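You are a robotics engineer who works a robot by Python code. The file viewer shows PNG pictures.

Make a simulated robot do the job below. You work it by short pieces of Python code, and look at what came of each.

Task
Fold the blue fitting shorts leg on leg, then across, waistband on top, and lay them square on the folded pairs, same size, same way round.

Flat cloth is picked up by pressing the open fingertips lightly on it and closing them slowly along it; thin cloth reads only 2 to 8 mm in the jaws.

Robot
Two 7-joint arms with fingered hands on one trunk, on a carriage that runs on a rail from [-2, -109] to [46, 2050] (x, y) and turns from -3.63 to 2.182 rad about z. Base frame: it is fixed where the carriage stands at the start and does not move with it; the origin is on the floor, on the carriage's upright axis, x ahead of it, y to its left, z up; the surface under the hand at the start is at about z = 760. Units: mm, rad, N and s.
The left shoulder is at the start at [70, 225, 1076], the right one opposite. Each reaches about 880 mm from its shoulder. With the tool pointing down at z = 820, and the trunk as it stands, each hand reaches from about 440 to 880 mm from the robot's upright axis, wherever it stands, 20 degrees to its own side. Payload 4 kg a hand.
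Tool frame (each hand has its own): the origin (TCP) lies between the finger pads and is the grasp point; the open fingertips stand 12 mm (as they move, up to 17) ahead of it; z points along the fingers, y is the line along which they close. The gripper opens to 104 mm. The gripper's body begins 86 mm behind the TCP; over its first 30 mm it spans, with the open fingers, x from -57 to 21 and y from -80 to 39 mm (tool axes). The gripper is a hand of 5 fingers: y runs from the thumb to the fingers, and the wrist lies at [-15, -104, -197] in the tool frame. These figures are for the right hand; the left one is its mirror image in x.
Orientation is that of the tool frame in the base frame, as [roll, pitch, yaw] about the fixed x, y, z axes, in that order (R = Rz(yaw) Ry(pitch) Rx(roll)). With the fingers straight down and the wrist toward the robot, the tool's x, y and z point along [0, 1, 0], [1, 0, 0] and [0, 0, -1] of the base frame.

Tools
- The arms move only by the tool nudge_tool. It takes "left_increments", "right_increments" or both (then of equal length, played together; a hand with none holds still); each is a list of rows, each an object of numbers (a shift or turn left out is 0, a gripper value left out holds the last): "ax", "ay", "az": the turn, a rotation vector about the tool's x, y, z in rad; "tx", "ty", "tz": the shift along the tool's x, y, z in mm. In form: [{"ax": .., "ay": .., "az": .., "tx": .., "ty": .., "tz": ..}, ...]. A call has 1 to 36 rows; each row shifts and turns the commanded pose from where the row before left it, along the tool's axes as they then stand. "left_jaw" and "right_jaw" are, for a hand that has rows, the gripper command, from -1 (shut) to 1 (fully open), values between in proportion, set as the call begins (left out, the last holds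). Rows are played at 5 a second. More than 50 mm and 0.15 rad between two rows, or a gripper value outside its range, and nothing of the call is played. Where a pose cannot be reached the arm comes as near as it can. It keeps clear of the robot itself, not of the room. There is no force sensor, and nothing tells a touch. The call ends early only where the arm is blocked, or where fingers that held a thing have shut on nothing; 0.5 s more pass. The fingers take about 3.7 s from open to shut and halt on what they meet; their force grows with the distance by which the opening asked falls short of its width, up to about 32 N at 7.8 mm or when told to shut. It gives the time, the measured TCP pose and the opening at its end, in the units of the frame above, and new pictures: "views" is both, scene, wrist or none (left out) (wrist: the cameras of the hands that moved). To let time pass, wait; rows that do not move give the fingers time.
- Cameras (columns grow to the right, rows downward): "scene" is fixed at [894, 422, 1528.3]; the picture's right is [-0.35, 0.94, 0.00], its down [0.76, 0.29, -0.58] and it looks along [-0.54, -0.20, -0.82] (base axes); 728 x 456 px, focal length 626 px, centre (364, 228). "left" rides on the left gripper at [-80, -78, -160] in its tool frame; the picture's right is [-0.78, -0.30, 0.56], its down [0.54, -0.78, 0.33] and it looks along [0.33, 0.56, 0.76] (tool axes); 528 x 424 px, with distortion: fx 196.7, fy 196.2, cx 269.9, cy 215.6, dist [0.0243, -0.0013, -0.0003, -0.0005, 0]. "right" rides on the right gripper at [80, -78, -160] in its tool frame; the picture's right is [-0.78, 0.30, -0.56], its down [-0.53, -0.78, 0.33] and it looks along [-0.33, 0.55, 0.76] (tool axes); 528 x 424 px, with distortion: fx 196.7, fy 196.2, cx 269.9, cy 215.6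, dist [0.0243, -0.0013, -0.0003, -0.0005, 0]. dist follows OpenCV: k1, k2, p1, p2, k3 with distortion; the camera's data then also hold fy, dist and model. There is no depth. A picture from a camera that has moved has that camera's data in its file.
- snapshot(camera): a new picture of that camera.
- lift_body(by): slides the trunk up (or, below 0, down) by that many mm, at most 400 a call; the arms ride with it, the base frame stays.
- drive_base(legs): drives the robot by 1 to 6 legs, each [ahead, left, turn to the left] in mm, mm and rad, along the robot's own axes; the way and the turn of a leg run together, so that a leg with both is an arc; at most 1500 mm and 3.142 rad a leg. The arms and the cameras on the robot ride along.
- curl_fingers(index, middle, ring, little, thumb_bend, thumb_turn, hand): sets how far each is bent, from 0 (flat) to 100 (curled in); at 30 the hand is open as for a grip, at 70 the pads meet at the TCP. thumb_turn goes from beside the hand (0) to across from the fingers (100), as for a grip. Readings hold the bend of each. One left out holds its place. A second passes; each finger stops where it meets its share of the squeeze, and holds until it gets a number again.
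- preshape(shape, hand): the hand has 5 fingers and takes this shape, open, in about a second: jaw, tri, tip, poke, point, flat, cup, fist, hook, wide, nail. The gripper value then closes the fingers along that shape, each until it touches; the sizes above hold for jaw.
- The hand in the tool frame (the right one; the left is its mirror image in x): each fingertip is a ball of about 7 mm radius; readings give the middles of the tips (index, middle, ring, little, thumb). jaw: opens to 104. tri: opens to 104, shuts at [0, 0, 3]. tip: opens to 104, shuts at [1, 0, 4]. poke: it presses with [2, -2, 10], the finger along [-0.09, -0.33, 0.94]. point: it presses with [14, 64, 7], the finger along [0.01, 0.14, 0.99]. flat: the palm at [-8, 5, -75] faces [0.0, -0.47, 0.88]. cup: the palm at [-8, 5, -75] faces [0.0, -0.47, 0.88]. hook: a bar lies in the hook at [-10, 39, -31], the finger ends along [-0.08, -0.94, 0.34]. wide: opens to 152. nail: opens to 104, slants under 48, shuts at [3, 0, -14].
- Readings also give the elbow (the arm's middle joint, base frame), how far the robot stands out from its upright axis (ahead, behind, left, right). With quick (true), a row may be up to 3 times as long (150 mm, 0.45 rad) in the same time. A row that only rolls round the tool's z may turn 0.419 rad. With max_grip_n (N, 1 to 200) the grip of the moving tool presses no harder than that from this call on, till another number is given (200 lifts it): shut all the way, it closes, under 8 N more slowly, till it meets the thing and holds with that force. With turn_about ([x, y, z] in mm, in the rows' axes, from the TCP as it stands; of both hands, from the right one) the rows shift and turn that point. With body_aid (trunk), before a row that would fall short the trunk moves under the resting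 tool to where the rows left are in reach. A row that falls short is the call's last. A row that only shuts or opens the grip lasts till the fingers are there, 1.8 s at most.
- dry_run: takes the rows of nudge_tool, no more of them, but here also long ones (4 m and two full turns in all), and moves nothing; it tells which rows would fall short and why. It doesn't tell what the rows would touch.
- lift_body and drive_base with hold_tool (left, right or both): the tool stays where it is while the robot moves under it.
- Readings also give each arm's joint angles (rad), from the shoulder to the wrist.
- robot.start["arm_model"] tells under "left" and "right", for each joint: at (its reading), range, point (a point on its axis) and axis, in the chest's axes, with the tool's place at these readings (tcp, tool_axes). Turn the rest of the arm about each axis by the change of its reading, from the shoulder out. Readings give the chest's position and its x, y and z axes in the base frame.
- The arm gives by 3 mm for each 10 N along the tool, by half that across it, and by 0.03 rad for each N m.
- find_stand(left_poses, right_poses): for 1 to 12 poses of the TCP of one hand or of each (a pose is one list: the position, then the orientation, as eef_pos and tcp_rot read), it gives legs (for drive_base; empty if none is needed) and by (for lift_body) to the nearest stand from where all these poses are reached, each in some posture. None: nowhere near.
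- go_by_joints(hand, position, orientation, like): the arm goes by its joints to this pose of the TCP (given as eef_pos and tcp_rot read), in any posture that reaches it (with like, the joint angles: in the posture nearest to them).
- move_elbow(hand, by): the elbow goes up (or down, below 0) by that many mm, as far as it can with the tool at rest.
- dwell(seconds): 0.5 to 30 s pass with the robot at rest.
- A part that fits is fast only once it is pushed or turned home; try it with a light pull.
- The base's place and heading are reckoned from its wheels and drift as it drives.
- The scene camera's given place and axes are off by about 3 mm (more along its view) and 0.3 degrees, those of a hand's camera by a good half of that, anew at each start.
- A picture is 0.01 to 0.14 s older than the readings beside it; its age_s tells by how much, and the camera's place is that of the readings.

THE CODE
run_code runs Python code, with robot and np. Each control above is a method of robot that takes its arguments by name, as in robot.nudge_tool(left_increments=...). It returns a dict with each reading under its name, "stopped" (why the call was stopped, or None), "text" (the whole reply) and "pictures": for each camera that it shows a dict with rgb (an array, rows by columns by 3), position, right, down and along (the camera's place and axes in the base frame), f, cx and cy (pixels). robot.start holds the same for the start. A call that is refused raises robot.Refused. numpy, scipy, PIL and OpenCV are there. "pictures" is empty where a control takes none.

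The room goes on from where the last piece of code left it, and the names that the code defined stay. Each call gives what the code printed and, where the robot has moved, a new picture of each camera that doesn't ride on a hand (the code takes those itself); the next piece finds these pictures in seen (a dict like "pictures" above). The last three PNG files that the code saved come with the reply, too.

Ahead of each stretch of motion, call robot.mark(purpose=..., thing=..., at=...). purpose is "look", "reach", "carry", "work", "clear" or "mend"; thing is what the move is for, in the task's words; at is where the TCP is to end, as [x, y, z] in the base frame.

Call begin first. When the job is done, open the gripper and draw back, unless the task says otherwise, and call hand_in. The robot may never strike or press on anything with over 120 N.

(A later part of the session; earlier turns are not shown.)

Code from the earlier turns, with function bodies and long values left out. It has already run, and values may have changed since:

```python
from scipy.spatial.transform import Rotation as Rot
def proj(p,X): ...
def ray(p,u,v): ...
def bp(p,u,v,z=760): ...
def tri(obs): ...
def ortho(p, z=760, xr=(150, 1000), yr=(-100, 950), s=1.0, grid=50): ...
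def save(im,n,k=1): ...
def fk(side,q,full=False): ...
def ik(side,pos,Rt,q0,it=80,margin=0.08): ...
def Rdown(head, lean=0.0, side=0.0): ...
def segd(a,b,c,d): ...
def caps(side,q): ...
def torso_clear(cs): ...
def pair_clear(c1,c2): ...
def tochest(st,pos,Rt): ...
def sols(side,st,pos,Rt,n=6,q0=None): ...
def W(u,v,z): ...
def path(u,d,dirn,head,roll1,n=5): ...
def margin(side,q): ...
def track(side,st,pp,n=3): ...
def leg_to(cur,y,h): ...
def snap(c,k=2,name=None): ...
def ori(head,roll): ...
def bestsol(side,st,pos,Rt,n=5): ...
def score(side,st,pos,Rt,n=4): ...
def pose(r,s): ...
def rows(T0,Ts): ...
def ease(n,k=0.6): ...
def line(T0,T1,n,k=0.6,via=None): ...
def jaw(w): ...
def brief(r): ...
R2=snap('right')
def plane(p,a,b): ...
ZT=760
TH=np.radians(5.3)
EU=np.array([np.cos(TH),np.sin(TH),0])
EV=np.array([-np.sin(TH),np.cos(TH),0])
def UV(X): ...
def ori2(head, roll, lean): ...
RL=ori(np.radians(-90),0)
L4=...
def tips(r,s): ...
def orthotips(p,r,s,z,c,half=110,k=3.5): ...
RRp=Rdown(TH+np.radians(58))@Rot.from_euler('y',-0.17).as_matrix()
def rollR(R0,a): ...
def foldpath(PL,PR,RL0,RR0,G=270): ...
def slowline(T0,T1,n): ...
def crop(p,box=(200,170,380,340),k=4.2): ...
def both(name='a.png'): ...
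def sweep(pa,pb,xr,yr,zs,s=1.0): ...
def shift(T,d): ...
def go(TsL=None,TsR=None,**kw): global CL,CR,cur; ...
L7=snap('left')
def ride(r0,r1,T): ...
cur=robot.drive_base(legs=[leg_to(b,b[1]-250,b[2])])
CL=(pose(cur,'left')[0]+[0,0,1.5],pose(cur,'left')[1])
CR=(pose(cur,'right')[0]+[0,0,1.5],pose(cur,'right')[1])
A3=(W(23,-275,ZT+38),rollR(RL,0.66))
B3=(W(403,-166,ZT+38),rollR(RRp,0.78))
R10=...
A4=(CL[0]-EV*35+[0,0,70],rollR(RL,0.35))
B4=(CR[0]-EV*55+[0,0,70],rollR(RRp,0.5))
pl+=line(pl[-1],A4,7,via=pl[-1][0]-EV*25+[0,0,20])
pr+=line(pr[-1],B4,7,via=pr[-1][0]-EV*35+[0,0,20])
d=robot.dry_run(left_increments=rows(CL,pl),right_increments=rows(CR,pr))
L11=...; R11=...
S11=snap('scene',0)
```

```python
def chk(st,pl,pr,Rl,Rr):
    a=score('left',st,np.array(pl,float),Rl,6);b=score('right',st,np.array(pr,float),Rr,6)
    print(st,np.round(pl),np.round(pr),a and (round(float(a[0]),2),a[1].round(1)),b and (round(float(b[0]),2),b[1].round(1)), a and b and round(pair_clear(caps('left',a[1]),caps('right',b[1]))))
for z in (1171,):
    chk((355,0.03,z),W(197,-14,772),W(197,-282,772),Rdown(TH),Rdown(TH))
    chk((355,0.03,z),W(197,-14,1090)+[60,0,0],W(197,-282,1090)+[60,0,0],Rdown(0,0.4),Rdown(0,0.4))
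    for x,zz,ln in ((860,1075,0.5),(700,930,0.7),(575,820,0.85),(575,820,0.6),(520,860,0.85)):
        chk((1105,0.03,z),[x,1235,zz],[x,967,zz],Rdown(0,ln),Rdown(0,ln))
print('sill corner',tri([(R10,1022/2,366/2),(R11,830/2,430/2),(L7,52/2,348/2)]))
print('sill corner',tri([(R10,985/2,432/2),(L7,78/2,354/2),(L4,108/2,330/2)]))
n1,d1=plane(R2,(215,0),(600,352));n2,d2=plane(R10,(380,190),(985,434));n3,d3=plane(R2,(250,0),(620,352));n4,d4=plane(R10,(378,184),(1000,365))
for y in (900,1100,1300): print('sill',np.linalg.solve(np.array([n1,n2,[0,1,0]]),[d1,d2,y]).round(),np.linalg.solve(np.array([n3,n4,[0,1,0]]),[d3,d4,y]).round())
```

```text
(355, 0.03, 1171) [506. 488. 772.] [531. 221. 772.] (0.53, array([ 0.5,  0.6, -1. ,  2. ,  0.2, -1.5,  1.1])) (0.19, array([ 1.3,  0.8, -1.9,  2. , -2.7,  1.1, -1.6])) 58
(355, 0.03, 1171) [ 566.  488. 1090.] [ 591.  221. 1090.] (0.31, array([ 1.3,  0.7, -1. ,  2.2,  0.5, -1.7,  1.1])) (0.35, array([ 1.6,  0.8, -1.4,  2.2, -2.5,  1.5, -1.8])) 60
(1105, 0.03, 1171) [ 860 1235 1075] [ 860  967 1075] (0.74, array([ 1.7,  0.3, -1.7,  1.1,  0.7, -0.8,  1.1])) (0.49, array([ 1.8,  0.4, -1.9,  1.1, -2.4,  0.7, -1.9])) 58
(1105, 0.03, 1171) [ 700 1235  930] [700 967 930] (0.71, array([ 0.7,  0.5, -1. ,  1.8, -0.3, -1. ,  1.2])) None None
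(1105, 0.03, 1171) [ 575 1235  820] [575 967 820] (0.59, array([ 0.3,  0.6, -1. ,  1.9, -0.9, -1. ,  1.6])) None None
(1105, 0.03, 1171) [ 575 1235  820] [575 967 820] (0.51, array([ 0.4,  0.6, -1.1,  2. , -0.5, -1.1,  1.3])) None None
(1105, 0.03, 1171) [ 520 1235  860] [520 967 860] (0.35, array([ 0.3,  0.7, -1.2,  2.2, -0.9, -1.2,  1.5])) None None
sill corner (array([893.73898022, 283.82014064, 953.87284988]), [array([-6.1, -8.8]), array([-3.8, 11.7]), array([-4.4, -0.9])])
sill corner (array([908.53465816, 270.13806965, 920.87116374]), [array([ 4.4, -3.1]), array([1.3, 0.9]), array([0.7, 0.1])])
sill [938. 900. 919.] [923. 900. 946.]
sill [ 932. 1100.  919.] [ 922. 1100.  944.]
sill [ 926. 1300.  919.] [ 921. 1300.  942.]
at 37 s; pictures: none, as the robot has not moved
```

```python
robot.mark(purpose='reach',thing='cross-fold line of the blue shorts, both ends',at=[531,221,772])
prev=cur;b=cur['robot x, y, heading']
cur=robot.drive_base(legs=[leg_to(b,355,0.05)]);brief(cur)
CL=(pose(cur,'left')[0]+[0,0,1],pose(cur,'left')[1]);CR=(pose(cur,'right')[0]+[0,0,1],pose(cur,'right')[1])
def seq(C,keys,n=5):
    out=[]
    for k in keys: out+=line(C,k,n,0);C=k
    return out
kl=[(W(197,-14,830),Rdown(TH)),(W(197,-14,772),Rdown(TH)),(np.array([600,488,1090.]),Rdown(0,0.4)),(np.array([843,488,1075.]),Rdown(0,0.5)),(np.array([683,488,930.]),Rdown(0,0.7)),(np.array([558,488,820.]),Rdown(0,0.85))]
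kr=[(W(197,-282,830),Rdown(TH)),(W(197,-282,772),Rdown(TH))]+[(p-[0,268,0],R_) for p,R_ in kl[2:]]
d=robot.dry_run(left_increments=rows(CL,seq(CL,kl)),right_increments=rows(CR,seq(CR,kr)));print(d['text'])
L12=snap('left');R12=snap('right')
```

```text
t 39.2 stopped None base [6.5, 353.4, 0.048] chest [7.6, 355.6, 1171.0]
left [313.6, 168.3, 866.7] [-2.787, -0.005, -0.553] w 35.5 bend [56.0, 56.0, 56.0, 56.0, 57.0, 100.0]
   tips [[-5.9, 25.5, 4.1], [11.3, 24.9, 4.0], [27.0, 26.5, -0.1], [43.0, 27.6, -12.2], [0.1, -25.8, 3.0]]
   q [1.173, -0.227, -1.506, 1.593, 1.29, -1.456, -0.393] elbow [373.0, 502.0, 1046.0]
right [684.2, 43.2, 867.4] [2.719, -0.1, 2.012] w 36.5 bend [56.0, 56.0, 56.0, 56.0, 56.0, 100.0]
   tips [[6.0, 24.9, 4.1], [-11.0, 24.7, 3.3], [-29.1, 24.8, 0.8], [-42.4, 27.1, -11.4], [0.2, -26.6, 3.3]]
   q [1.667, 1.059, -2.246, 1.47, -2.225, -0.113, -2.295] elbow [282.0, -146.0, 1176.0]
right hand would fall short: row 24, 25, 26, 27, 28, 29, 30 (row 24: joint 3, 5 at its end (1 is at the shoulder); short by 44.0 mm and 0.052 rad; the last pose is in reach with the trunk moved by 100.0 mm; with body_aid the robot looks for a place from which the rows are in reach)
left fingertips at the last pose, as now bent (base frame): [[578.0, 482.0, 835.0], [578.0, 499.0, 835.0], [575.0, 516.0, 839.0], [568.0, 531.0, 848.0], [543.0, 488.0, 797.0]]
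right fingertips at the last pose, as now bent (base frame): [[577.0, 226.0, 835.0], [577.0, 209.0, 835.0], [574.0, 192.0, 838.0], [567.0, 177.0, 847.0], [543.0, 220.0, 798.0]]
at 39 s; pictures: scene, left.png, right.png
```

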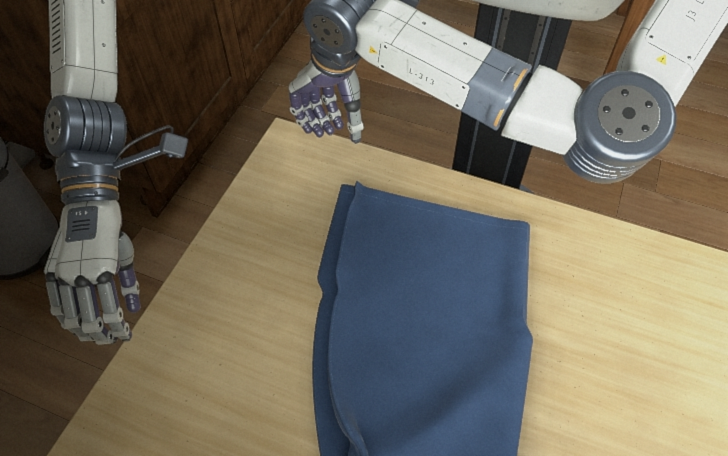

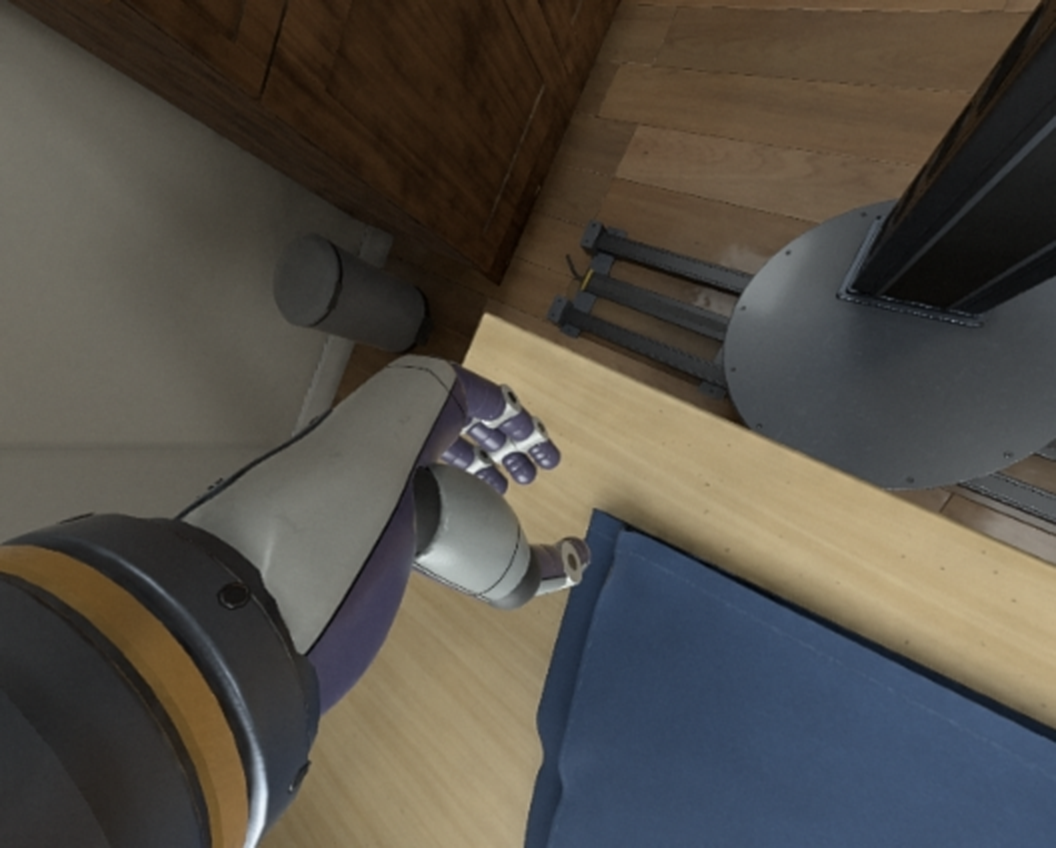

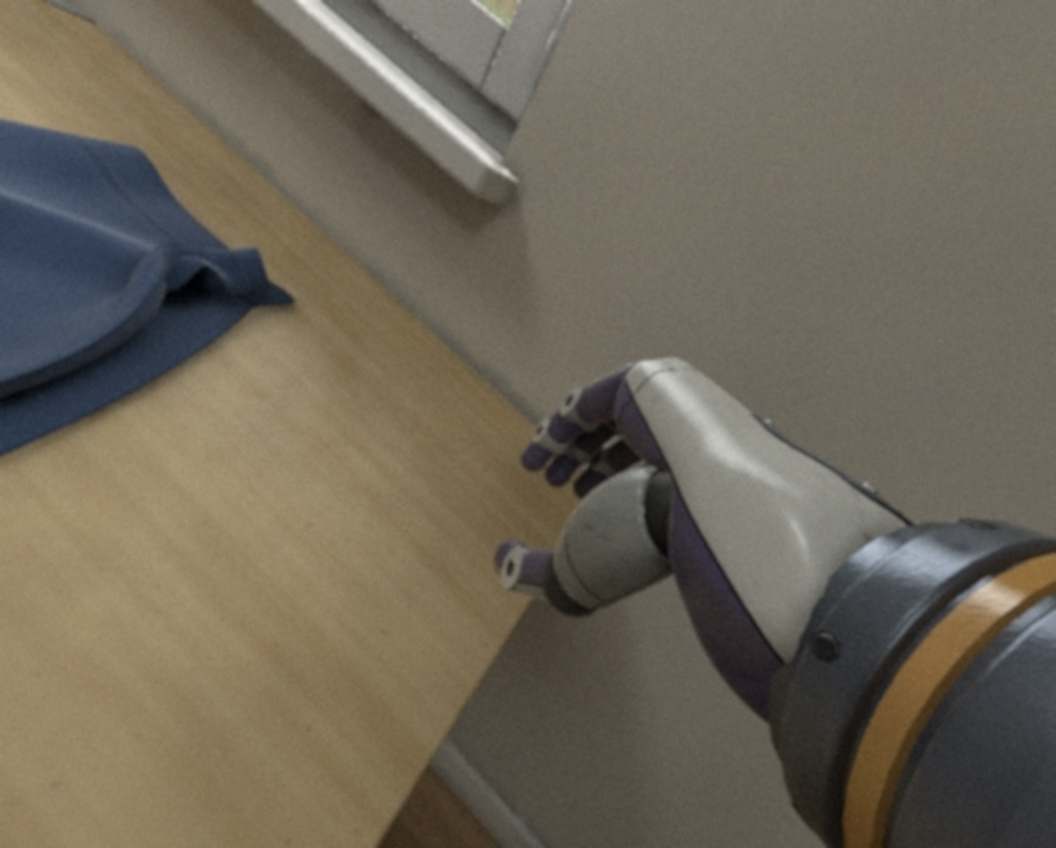

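```python
def emul(T,st):
    # world pose T with the robot at stand st -> the equal pose for the robot as it stands now
    b=cur['robot x, y, heading'];pc,Rc=tochest(st,T[0],T[1]);Rz=Rot.from_euler('z',b[2]).as_matrix()
    return (Rz@pc+np.array([b[0],b[1],cur['chest position'][2]]),Rz@Rc)
lay=[(860,1075,0.5),(700,930,0.65),(575,820,0.75),(520,860,0.75)]
for st in [(y,h,z) for z in (1171,1271) for h in (0.05,0.3) for y in (1000,1105,1200)]:
    kl2=kl[:2]+[emul((np.array([x,1235,zz]),Rdown(0,ln)),st) for x,zz,ln in lay];kr2=kr[:2]+[emul((np.array([x,967,zz]),Rdown(0,ln)),st) for x,zz,ln in lay]
    d=robot.dry_run(left_increments=rows(CL,seq(CL,kl2)),right_increments=rows(CR,seq(CR,kr2)));print(st,[l[:150] for l in d['text'].split('\n') if 'fingertips' not in l])
st=(353.4,0.048,1171);q0=np.array(cur['right_joint angles'])
pc,Rc=tochest(st,W(197,-282,880),Rdown(TH));q1,e=ik('right',pc,Rc,[0.6,0.6,-1.0,2.0,0.2,-1.5,1.1]);print(q1.round(2),e)
for f in np.linspace(0,1,11):
    p,Rt=fk('right',q0+(q1-q0)*f);P_=p+np.array([[0,0,0],[0,35,10],[0,-35,10],[80,-78,-160],[-50,60,-50]])@Rt.T
    print(round(f,1),(P_[0]+[7,353,1171]).round(),'minz',round(P_[:,2].min()+1171),'maxx',round(P_[:,0].max()))
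```

```text
(1000, 0.05, 1171) ['right hand would fall short: row 22, 23, 24, 25, 26, 27, 28, 29, 30 (row 22: joint 3, 5 at its end (1 is at the shoulder); short by 23.0 mm and 0.017 ']
(1105, 0.05, 1171) ['right hand would fall short: row 19, 20, 21, 22, 23, 24, 25, 26, 27, 28, 29, 30 (row 19: joint 3, 5 at its end (1 is at the shoulder); short by 37.0 m']
(1200, 0.05, 1171) ['right hand would fall short: row 18, 19, 20, 21, 22, 23, 24, 25, 26, 27, 28, 29, 30 (row 18: joint 5 at its end (1 is at the shoulder); short by 11.0 ']
(1000, 0.3, 1171) ['right hand would fall short: row 20, 21, 22, 23, 24, 25, 26, 27, 28, 29, 30 (row 20: joint 3, 5 at its end (1 is at the shoulder); short by 22.0 mm an']
(1105, 0.3, 1171) ['right hand would fall short: row 18, 19, 20, 21, 22, 23, 24, 25, 26, 27, 28, 29, 30 (row 18: joint 5 at its end (1 is at the shoulder); short by 28.0 ']
(1200, 0.3, 1171) ["left hand would fall short: row 15 (row 15: the arm would meet the robot's body; short by 27.0 mm and 0.035 rad; another posture of the arm reaches th", 'right hand would fall short: row 18, 19, 20, 21, 22, 23, 24, 25, 26, 27, 28, 29, 30 (row 18: joint 5 at its end (1 is at the shoulder); short by 20.0 ']
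(1000, 0.05, 1271) ['right hand would fall short: row 20, 21, 22, 23, 24, 25, 26, 27, 28, 29, 30 (row 20: joint 3, 5 at its end (1 is at the shoulder); short by 44.0 mm an']
(1105, 0.05, 1271) ['right hand would fall short: row 17, 18, 19, 20, 21, 22, 23, 24, 25, 26, 27, 28, 29, 30 (row 17: joint 5 at its end (1 is at the shoulder); short by 1']
(1200, 0.05, 1271) ['right hand would fall short: row 17, 18, 19, 20, 21, 22, 23, 24, 25, 26, 27, 28, 29, 30 (row 17: joint 5 at its end (1 is at the shoulder); short by 3']
(1000, 0.3, 1271) ['right hand would fall short: row 18, 19, 20, 21, 22, 23, 24, 25, 26, 27, 28, 29, 30 (row 18: joint 3, 5 at its end (1 is at the shoulder); short by 12']
(1105, 0.3, 1271) ['right hand would fall short: row 16, 17, 18, 19, 20, 21, 22, 23, 24, 25, 26, 27, 28, 29, 30 (row 16: joint 5 at its end (1 is at the shoulder); short ']
(1200, 0.3, 1271) ["left hand would fall short: row 15 (row 15: the arm would meet the robot's body; short by 31.0 mm and 0.035 rad; another posture of the arm reaches th", 'right hand would fall short: row 17, 18, 19, 20, 21, 22, 23, 24, 25, 26, 27, 28, 29, 30 (row 17: joint 5 at its end (1 is at the shoulder); short by 3']
[ 0.71  0.72 -0.86  2.12  0.51 -1.55  0.95] 0.0013104575538572744
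0.0 [668.   9. 867.] minz 844 maxx 714
0.1 [668. 109. 921.] minz 902 maxx 714
0.2 [670. 169. 991.] minz 950 maxx 708
0.3 [ 678.  186. 1055.] minz 972 maxx 706
0.4 [ 689.  169. 1092.] minz 1003 maxx 715
0.5 [ 698.  139. 1091.] minz 992 maxx 721
0.6 [ 696.  115. 1055.] minz 949 maxx 718
0.7 [ 677.  110. 1000.] minz 937 maxx 701
0.8 [640. 126. 944.] minz 932 maxx 666
0.9 [586. 158. 902.] minz 886 maxx 630
1.0 [522. 196. 880.] minz 870 maxx 577
at 39 s; pictures: scene
```

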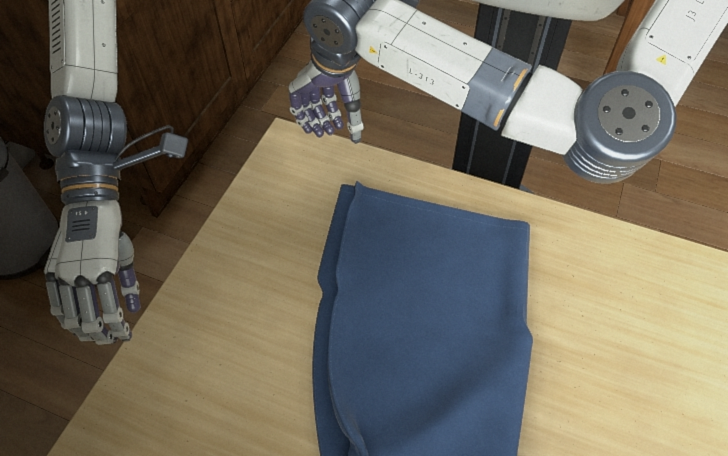

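```python
A=(W(197,-14,865),Rdown(TH))
pl=line(CL,A,19,k=0.4,via=(CL[0]+A[0])/2+[0,0,40])
d=robot.dry_run(left_increments=rows(CL,pl));print(d['text'][:80])
go(pl,None,left_jaw=jaw(46))
B=(W(197,-282,870),Rdown(TH))
try:
    cur=robot.go_by_joints(hand='right',position=[float(x) for x in B[0]],orientation=[float(x) for x in Rot.from_matrix(B[1]).as_euler('xyz')],like=[float(x) for x in q1])
    CR=B
except robot.Refused as e: print('refused',e)
brief(cur)
L13=snap('left');R13=snap('right')
```

```text
every row is in reach
left fingertips at the last pose, as now bent (base frame)
t 47.6 stopped None base [6.4, 353.6, 0.047] chest [7.6, 355.4, 1171.3]
left [506.6, 488.0, 863.9] [3.14, -0.002, 1.656] w 44.2 bend [52.0, 52.0, 52.0, 52.0, 53.0, 100.0]
   tips [[-6.2, 30.0, 4.1], [10.8, 29.4, 3.3], [27.4, 30.8, -0.3], [43.4, 32.3, -12.1], [-0.1, -31.0, 3.1]]
   q [0.941, 0.665, -1.222, 2.101, 0.487, -1.581, 1.283] elbow [287.0, 789.0, 1013.0]
right [530.8, 220.9, 869.9] [-3.14, 0.0, 1.665] w 36.5 bend [56.0, 56.0, 56.0, 56.0, 56.0, 100.0]
   tips [[6.0, 24.9, 4.1], [-11.0, 24.7, 3.3], [-29.1, 24.8, 0.8], [-42.4, 27.1, -11.4], [0.2, -26.6, 3.3]]
   q [0.675, 0.714, -0.845, 2.108, 0.492, -1.532, 0.925] elbow [275.0, -69.0, 971.0]
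at 48 s; pictures: scene, left.png, right.png
```

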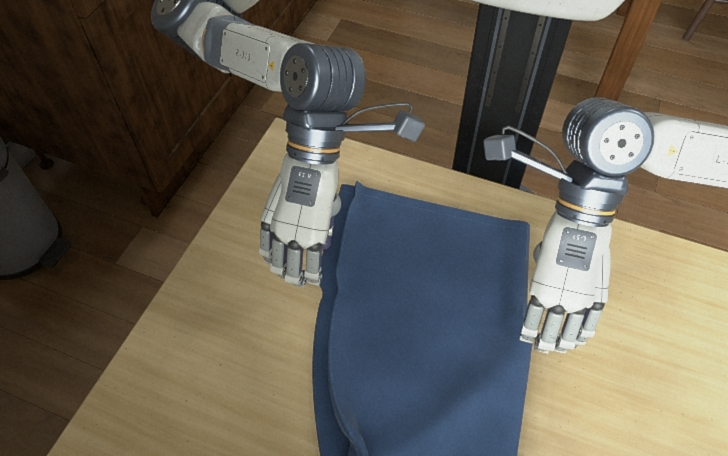

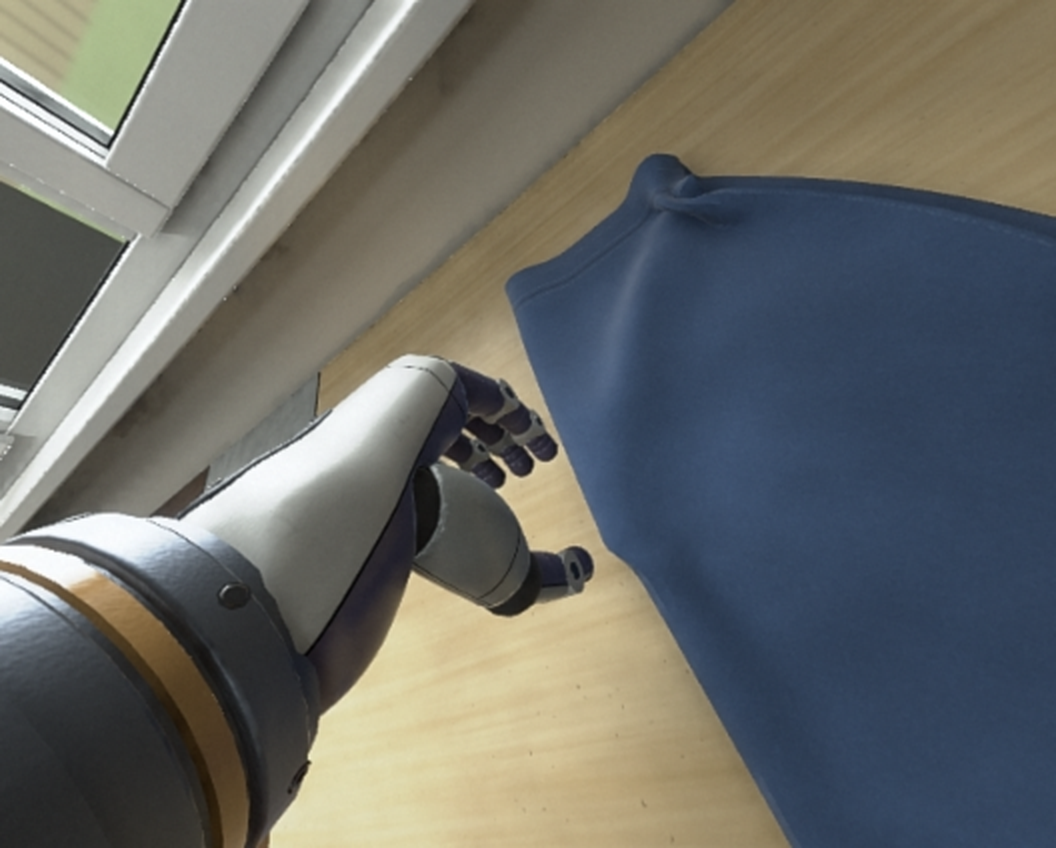

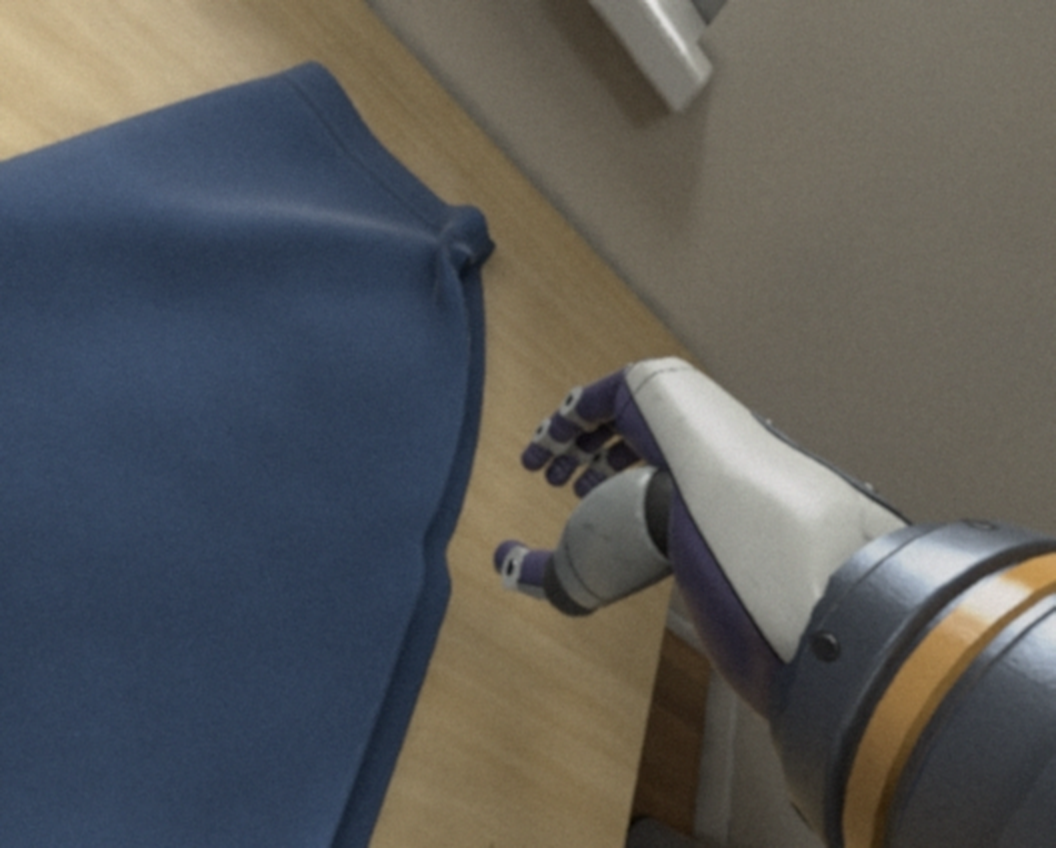

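```python
save(np.hstack([orthotips(L13,cur,'left',774,(510,470)),orthotips(R13,cur,'right',772,(530,240))]),'a.png')
save(np.hstack([ortho(L13,775,(300,850),(150,560),1.7),ortho(R13,775,(300,850),(150,560),1.7)]),'b.png')
pts={'waist seam':[(L13,506,287),(R13,312,62)],'arch':[(L13,657,203),(R13,441,238)],'top corner':[(L13,657,155),(R13,478,208)],'notch low':[(R13,451,580),(L12,538,722)],'notch top':[(R13,423,545),(L12,562,785)],'crotch':[(L13,609,549),(S11,1064,672)]}
for k,o in pts.items():
    X,e=tri([(p,u/2,v/2) for p,u,v in o]);print(k,X.round(0),UV(X),e)
print('hem low',UV(bp(L12,595/2,509/2,768)))
d=robot.dry_run(left_increments=rows(CL,seq(CL,kl[1:])),right_increments=rows(CR,seq(CR,kr[1:])));print(d['text'])
```

```text
waist seam [777. 516. 785.] [470. -12.] [array([0.5, 0.6]), array([ 0.4, -1. ])]
arch [732. 363. 786.] [ 411. -160.] [array([1.9, 2.4]), array([ 1.3, -2.7])]
top corner [742. 350. 820.] [ 419. -173.] [array([-0.2, -0.3]), array([-0.1,  0.3])]
notch low [508. 202. 754.] [ 172. -299.] [array([-0.1, -0. ]), array([-0.1, -0. ])]
notch top [511. 236. 777.] [ 179. -265.] [array([-0.1, -0. ]), array([-0.1, -0. ])]
crotch [494. 497. 795.] [185.  -4.] [array([-1.8,  1.4]), array([-2.2,  0.3])]
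hem low [  -6. -314.]
every row is in reach
left fingertips at the last pose, as now bent (base frame): [[581.0, 482.0, 839.0], [581.0, 499.0, 839.0], [579.0, 516.0, 842.0], [570.0, 531.0, 851.0], [540.0, 488.0, 794.0]]
right fingertips at the last pose, as now bent (base frame): [[577.0, 226.0, 836.0], [577.0, 209.0, 836.0], [574.0, 192.0, 839.0], [567.0, 177.0, 848.0], [543.0, 220.0, 798.0]]
at 48 s; pictures: scene, a.png, b.png
```

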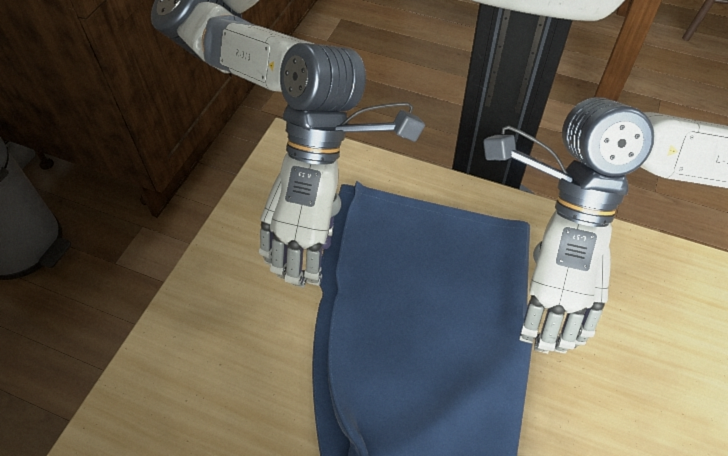

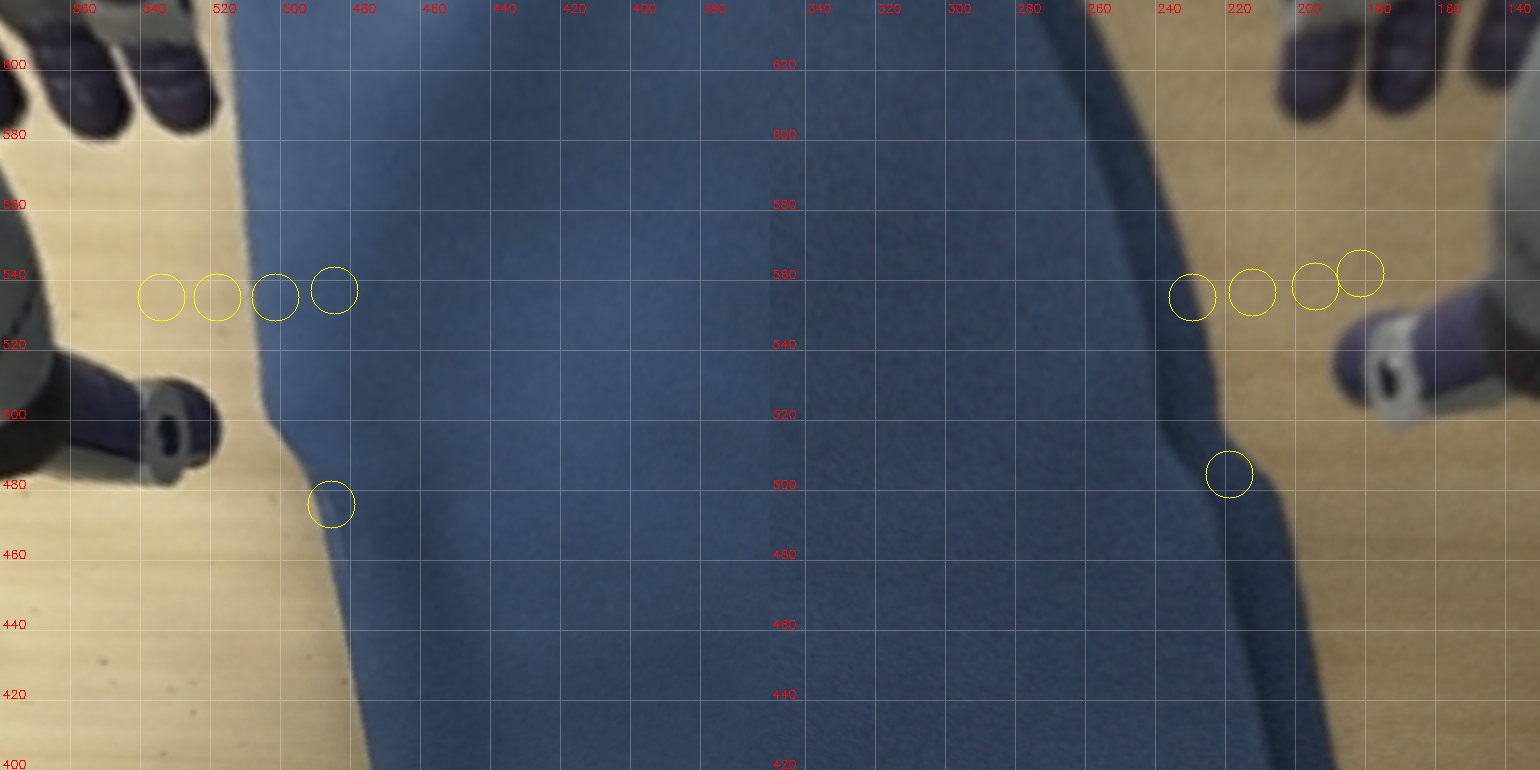

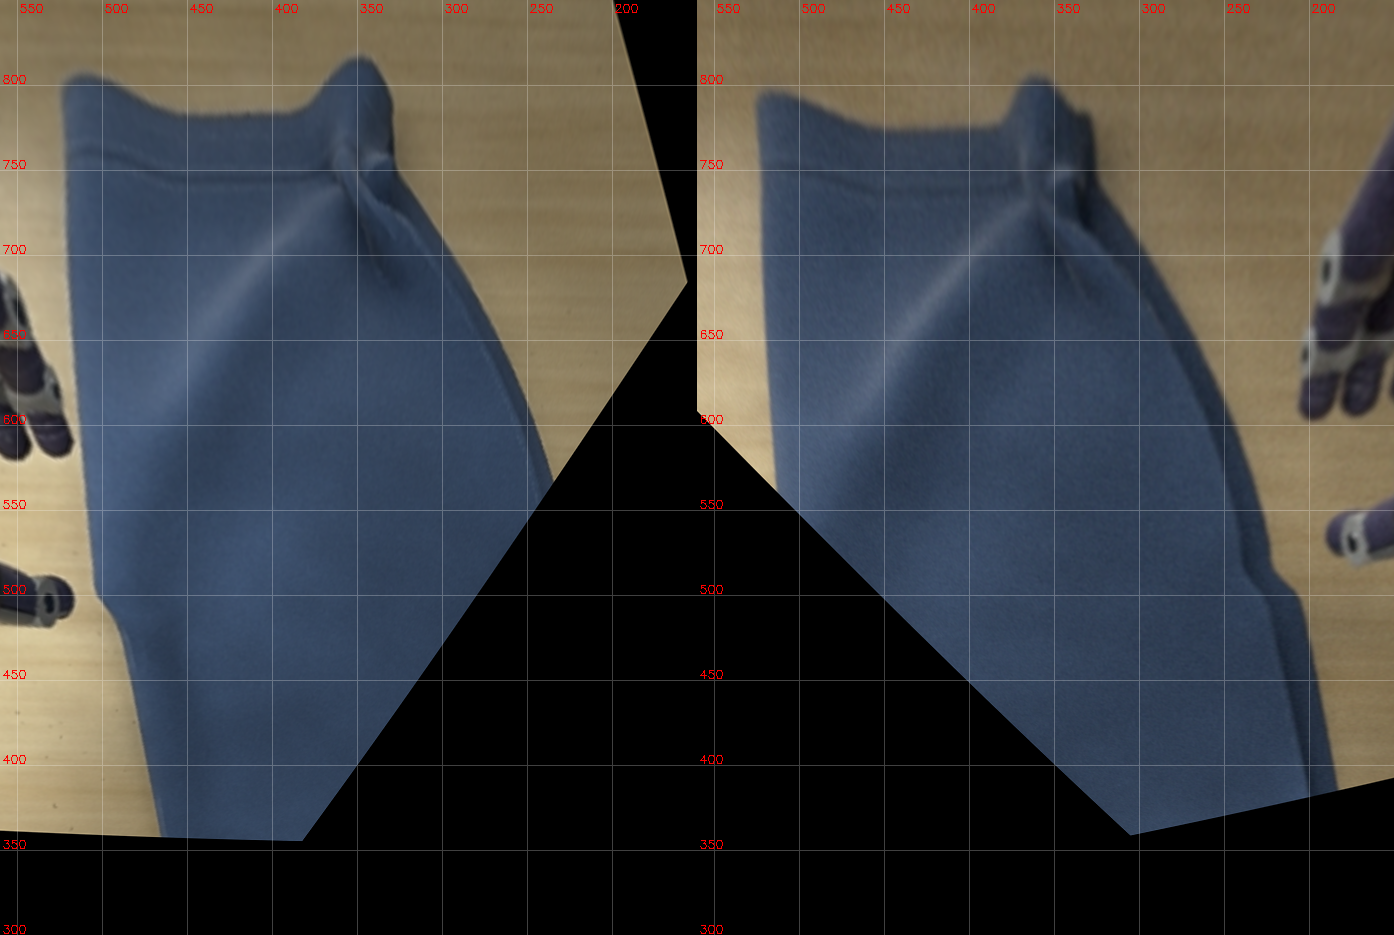

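```python
A=(np.array([505,476,773.5]),Rdown(np.radians(11)))
Rb=Rdown(np.radians(15))@Rot.from_euler('y',0.07).as_matrix()
print((np.array([[6,30,4],[-11,30,4],[0,-30,3]])@Rb.T).round(1))
B=(np.array([530.5,236,773]),Rb)
go(slowline(CL,A,10),slowline(CR,B,10),right_jaw=jaw(46));brief(cur)
print(tips(cur,'left').round(1),tips(cur,'right').round(1))
L14,R14=both()
```

```text
[[ 27.4  13.8  -3.6]
 [ 31.7  -2.6  -4.8]
 [-29.   -7.6  -3. ]]
t 49.8 stopped None base [6.5, 353.6, 0.047] chest [6.5, 355.2, 1171.2]
left [505.7, 475.6, 776.1] [3.136, -0.002, 1.763] w 44.5 bend [53.0, 53.0, 52.0, 52.0, 53.0, 100.0]
   tips [[-6.2, 30.0, 4.1], [10.8, 29.4, 3.3], [27.4, 30.8, -0.3], [43.4, 32.3, -12.1], [-0.1, -31.0, 3.1]]
   q [0.81, 0.585, -1.316, 1.948, 0.281, -1.506, 1.419] elbow [275.0, 765.0, 972.0]
right [530.3, 235.0, 774.8] [-3.14, -0.07, 1.833] w 45.1 bend [52.0, 52.0, 53.0, 53.0, 54.0, 100.0]
   tips [[6.2, 29.7, 3.7], [-10.7, 29.7, 3.6], [-27.5, 30.0, 0.3], [-43.0, 31.8, -12.5], [0.2, -30.3, 3.3]]
   q [0.524, 0.723, -0.894, 1.943, 0.469, -1.155, 0.782] elbow [242.0, -72.0, 948.0]
[[536.4 475.3 772.2]
 [532.5 491.8 773. ]
 [530.7 508.4 776.6]
 [529.1 524.3 788.5]
 [475.3 469.6 772.8]] [[557.3 248.9 771.5]
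 [561.7 232.6 770.4]
 [566.4 216.3 772.5]
 [572.4 201.  784.2]
 [500.9 227.6 771.6]]
at 50 s; pictures: scene, a.png
```

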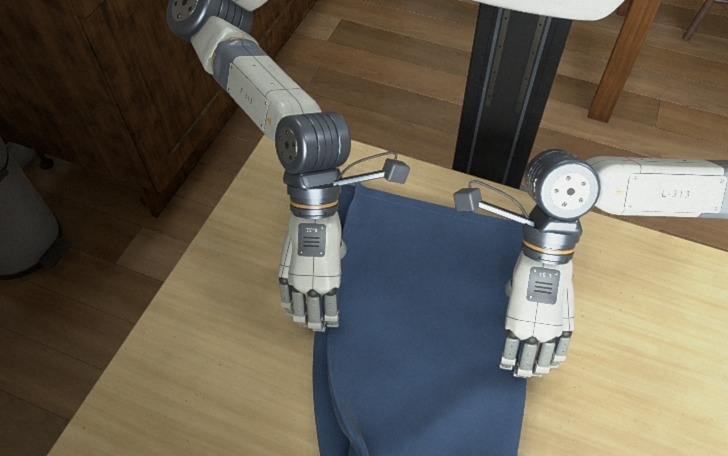

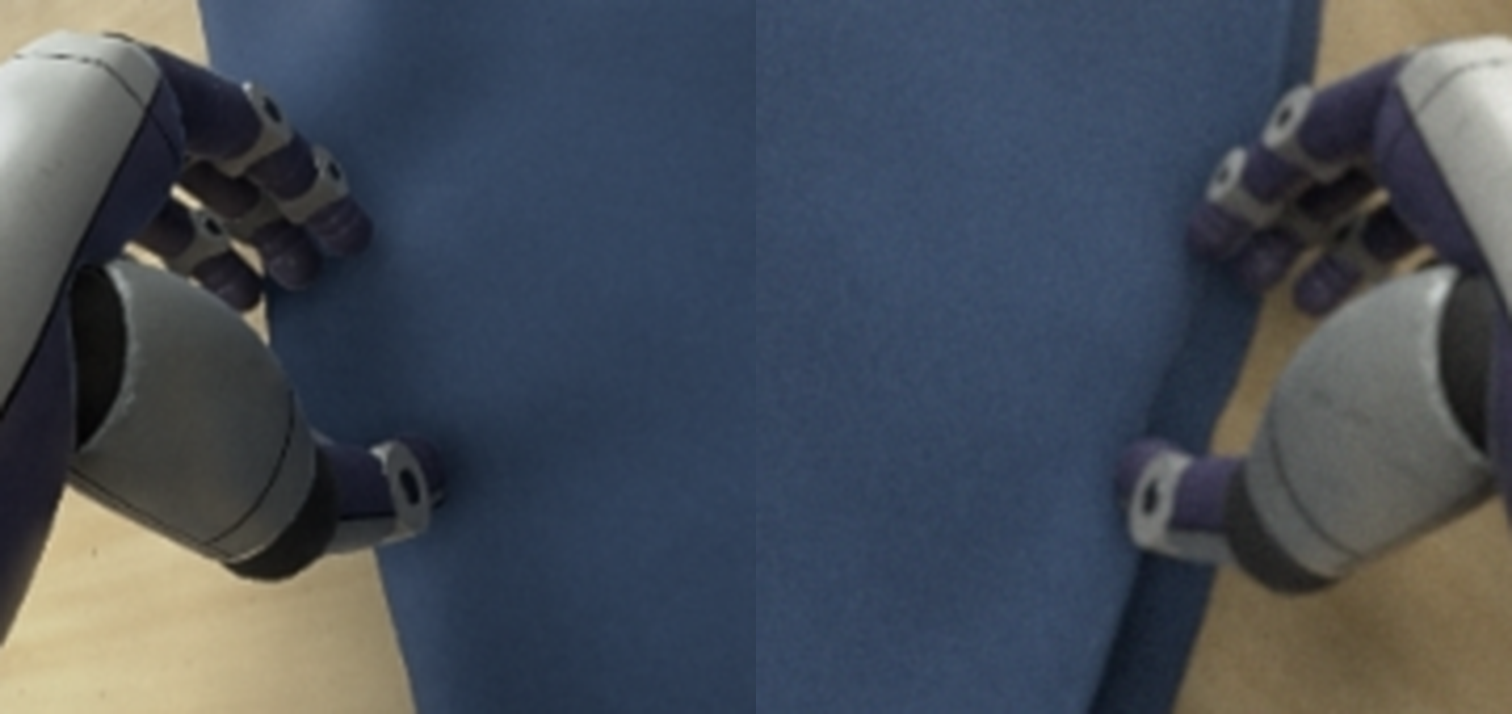

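```python
go([CL]*10,[shift(CR,[0,0,-0.5])]*10,left_jaw=-1,right_jaw=-1);brief(cur)
L15,R15=both()
```

```text
t 54.9 stopped None base [6.5, 353.6, 0.047] chest [6.0, 355.2, 1171.1]
left [505.2, 474.4, 777.3] [3.138, 0.002, 1.759] w 0.0 bend [70.0, 71.0, 71.0, 72.0, 62.0, 100.0]
   tips [[-6.2, 1.8, 5.0], [10.9, 1.3, 3.7], [27.5, -0.5, 1.1], [42.5, 1.1, -12.2], [-0.5, -15.8, 1.8]]
   q [0.812, 0.585, -1.314, 1.95, 0.284, -1.506, 1.417] elbow [275.0, 765.0, 972.0]
right [530.0, 236.3, 775.6] [3.138, -0.073, 1.831] w 0.0 bend [67.0, 71.0, 72.0, 72.0, 70.0, 100.0]
   tips [[6.5, 7.2, 4.9], [-9.8, 2.4, 4.1], [-28.3, -0.2, -0.1], [-42.8, 2.2, -11.7], [0.1, -9.0, 3.3]]
   q [0.522, 0.721, -0.894, 1.944, 0.466, -1.152, 0.784] elbow [242.0, -72.0, 947.0]
at 55 s; pictures: scene, a.png
```

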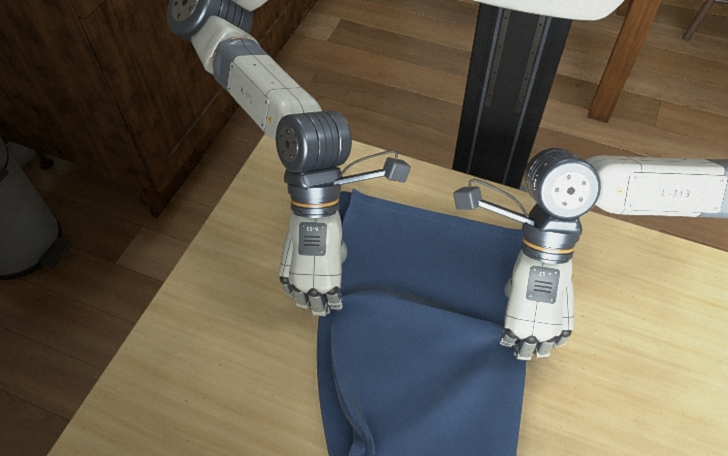

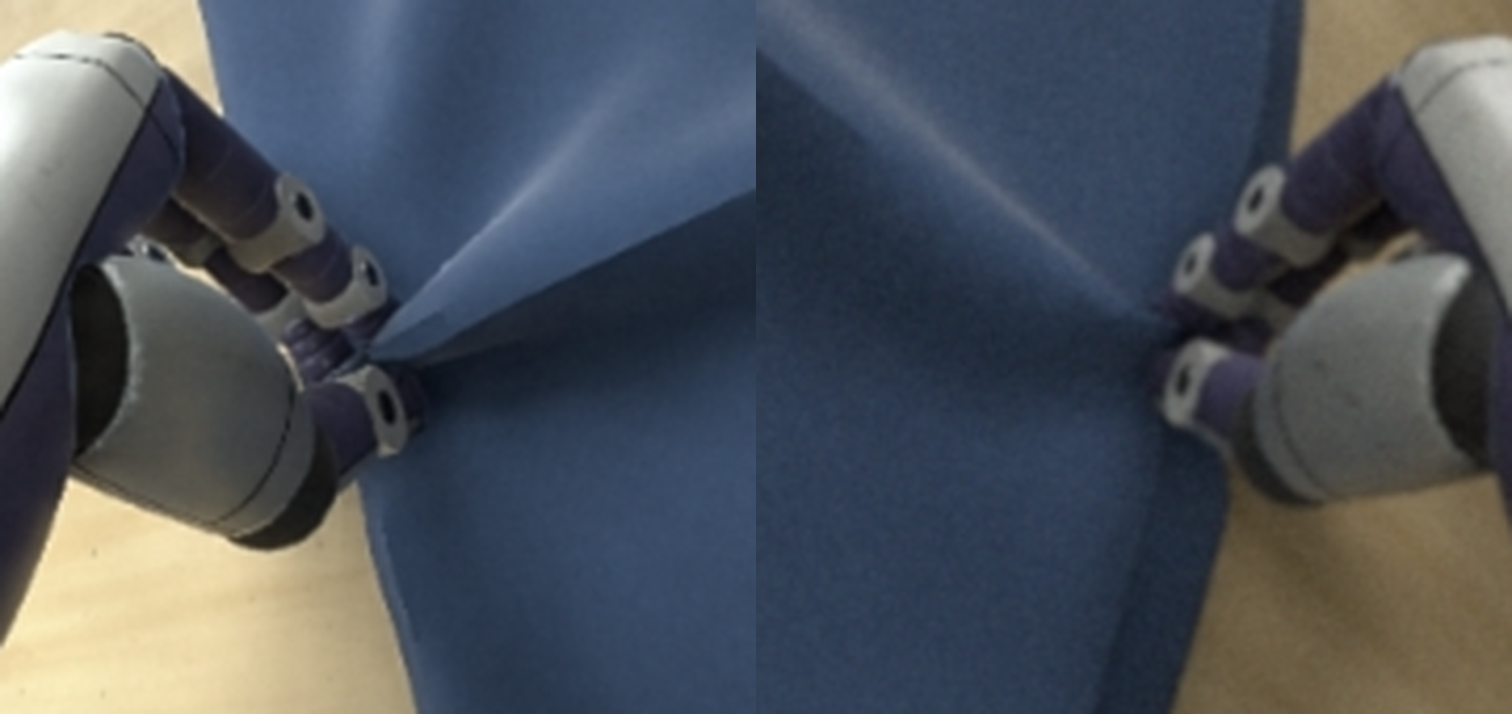

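```python
robot.mark(purpose='work',thing='fold the blue shorts across, waistband half outside',at=[560,236,1085])
A=(CL[0]+[0,1,75],Rdown(np.radians(7),0.05));B=(CR[0]+[0,-1,75],Rdown(np.radians(8),0.05))
go(line(CL,A,6),line(CR,B,6));brief(cur)
L16=snap('left');R16=snap('right')
```

```text
t 56.6 stopped None base [6.5, 353.6, 0.047] chest [7.7, 355.3, 1171.1]
left [505.0, 476.3, 846.7] [3.091, 0.0, 1.693] w 0.0 bend [70.0, 71.0, 71.0, 72.0, 62.0, 100.0]
   tips [[-6.2, 1.8, 5.0], [10.9, 1.3, 3.7], [27.5, -0.5, 1.1], [42.5, 1.1, -12.2], [-2.1, -15.5, 1.4]]
   q [0.902, 0.627, -1.264, 2.094, 0.367, -1.592, 1.353] elbow [286.0, 778.0, 998.0]
right [530.6, 235.2, 847.2] [3.095, 0.002, 1.709] w 0.0 bend [67.0, 71.0, 72.0, 72.0, 70.0, 100.0]
   tips [[6.5, 7.2, 4.9], [-9.8, 2.4, 4.1], [-28.3, -0.2, -0.1], [-42.8, 2.2, -11.7], [-1.0, -8.4, 2.7]]
   q [0.616, 0.693, -0.873, 2.098, 0.393, -1.447, 0.911] elbow [265.0, -63.0, 957.0]
at 57 s; pictures: scene, left.png, right.png
```

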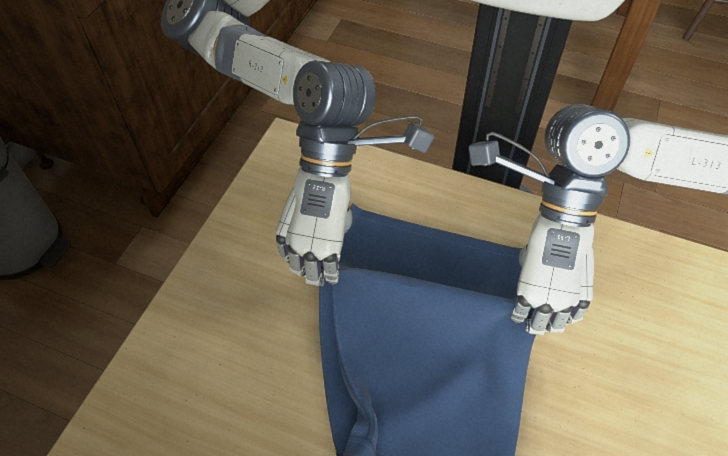

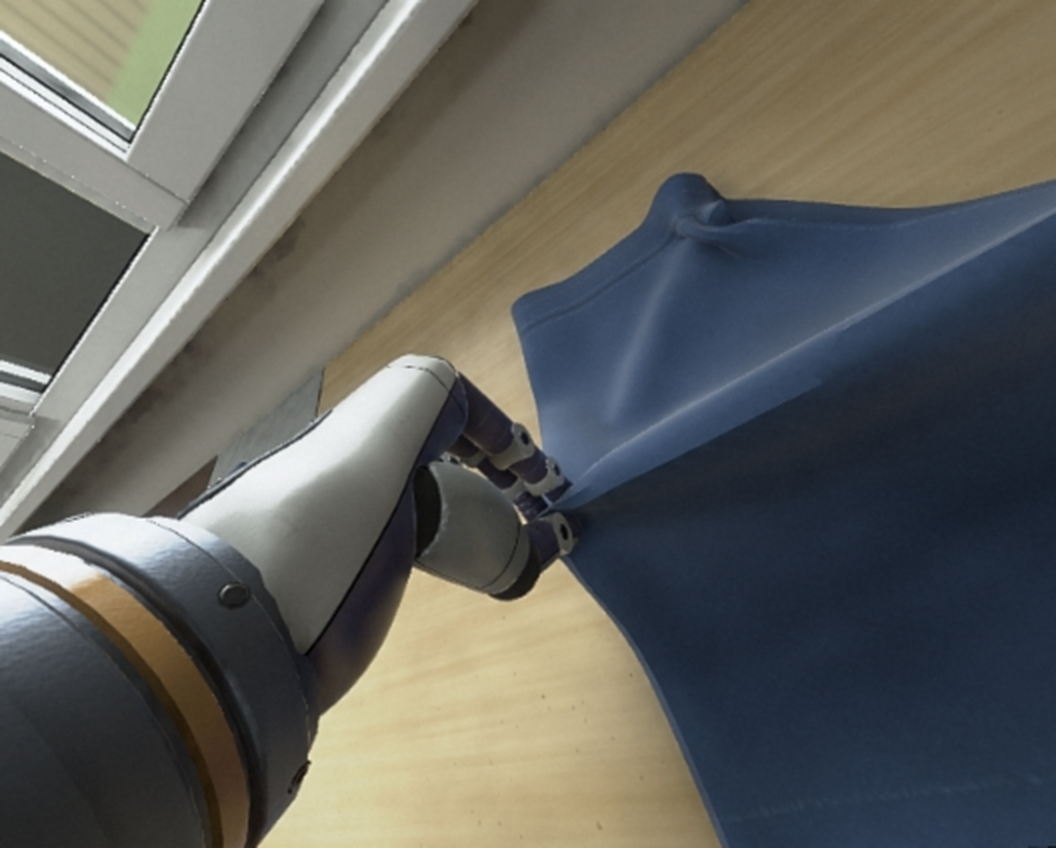

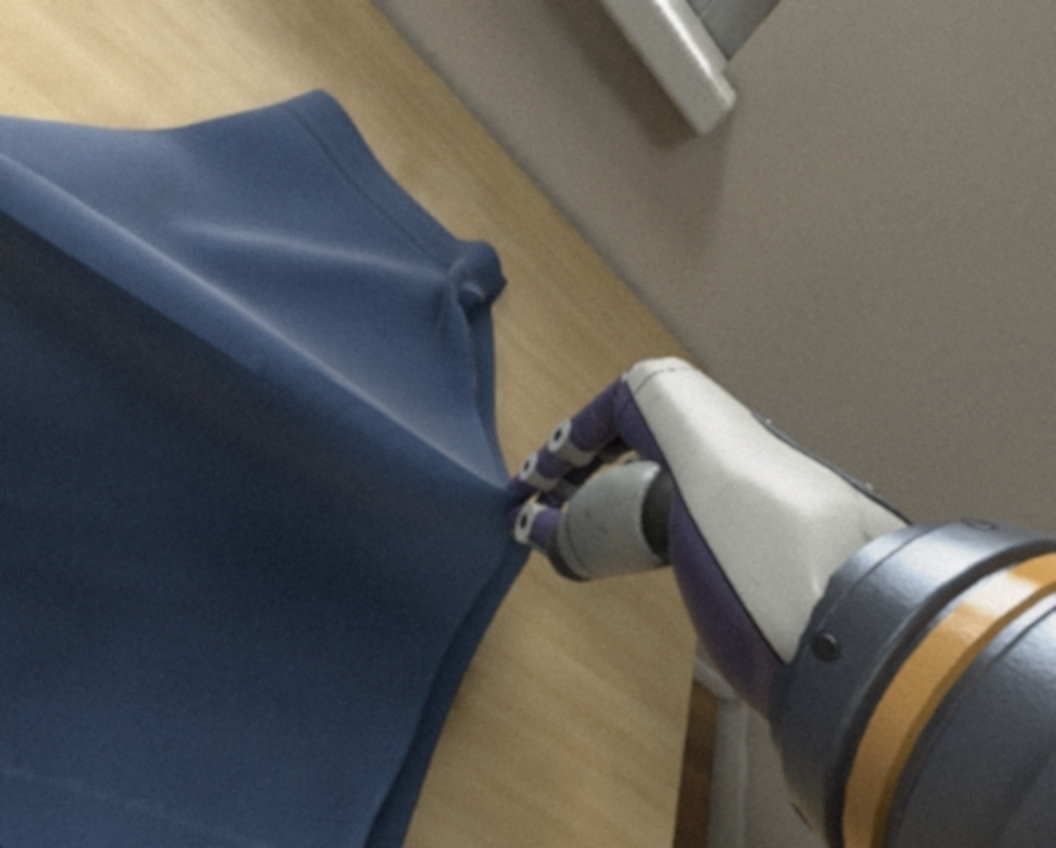

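```python
dist=np.linalg.norm((CL[0]-CR[0])[:2]);print(dist)
hd=0.04;mid=np.array([600,357,1088.]);ev=np.array([-np.sin(hd),np.cos(hd),0]);eu=np.array([np.cos(hd),np.sin(hd),0])
A=(mid+ev*(dist/2+0.5)+eu*2,Rdown(hd,0.25));B=(mid-ev*(dist/2+0.5)-eu*2,Rdown(hd,0.25))
go(line(CL,A,14,via=CL[0]+[0,0,150]),line(CR,B,14,via=CR[0]+[0,0,150]));brief(cur)
L17=snap('left');R17=snap('right')
```

```text
243.33978301954656
t 59.8 stopped None base [6.5, 353.6, 0.047] chest [8.0, 355.4, 1171.4]
left [597.3, 478.8, 1085.8] [2.899, -0.003, 1.612] w 0.0 bend [70.0, 71.0, 71.0, 72.0, 62.0, 100.0]
   tips [[-5.5, 2.7, 3.7], [10.9, 1.3, 3.7], [27.5, -0.5, 1.1], [42.5, 1.1, -12.2], [-2.1, -15.5, 1.4]]
   q [1.332, 0.543, -1.026, 1.962, 0.661, -1.698, 1.072] elbow [352.0, 758.0, 1110.0]
right [603.2, 235.5, 1087.6] [2.895, 0.002, 1.612] w 0.0 bend [67.0, 71.0, 72.0, 72.0, 70.0, 100.0]
   tips [[6.5, 7.2, 4.9], [-9.8, 2.4, 4.1], [-28.3, -0.2, -0.1], [-42.8, 2.2, -11.7], [-1.0, -8.4, 2.7]]
   q [1.1, 0.543, -0.705, 2.026, 0.555, -1.792, 0.838] elbow [368.0, -17.0, 1050.0]
at 61 s; pictures: scene, left.png, right.png
```

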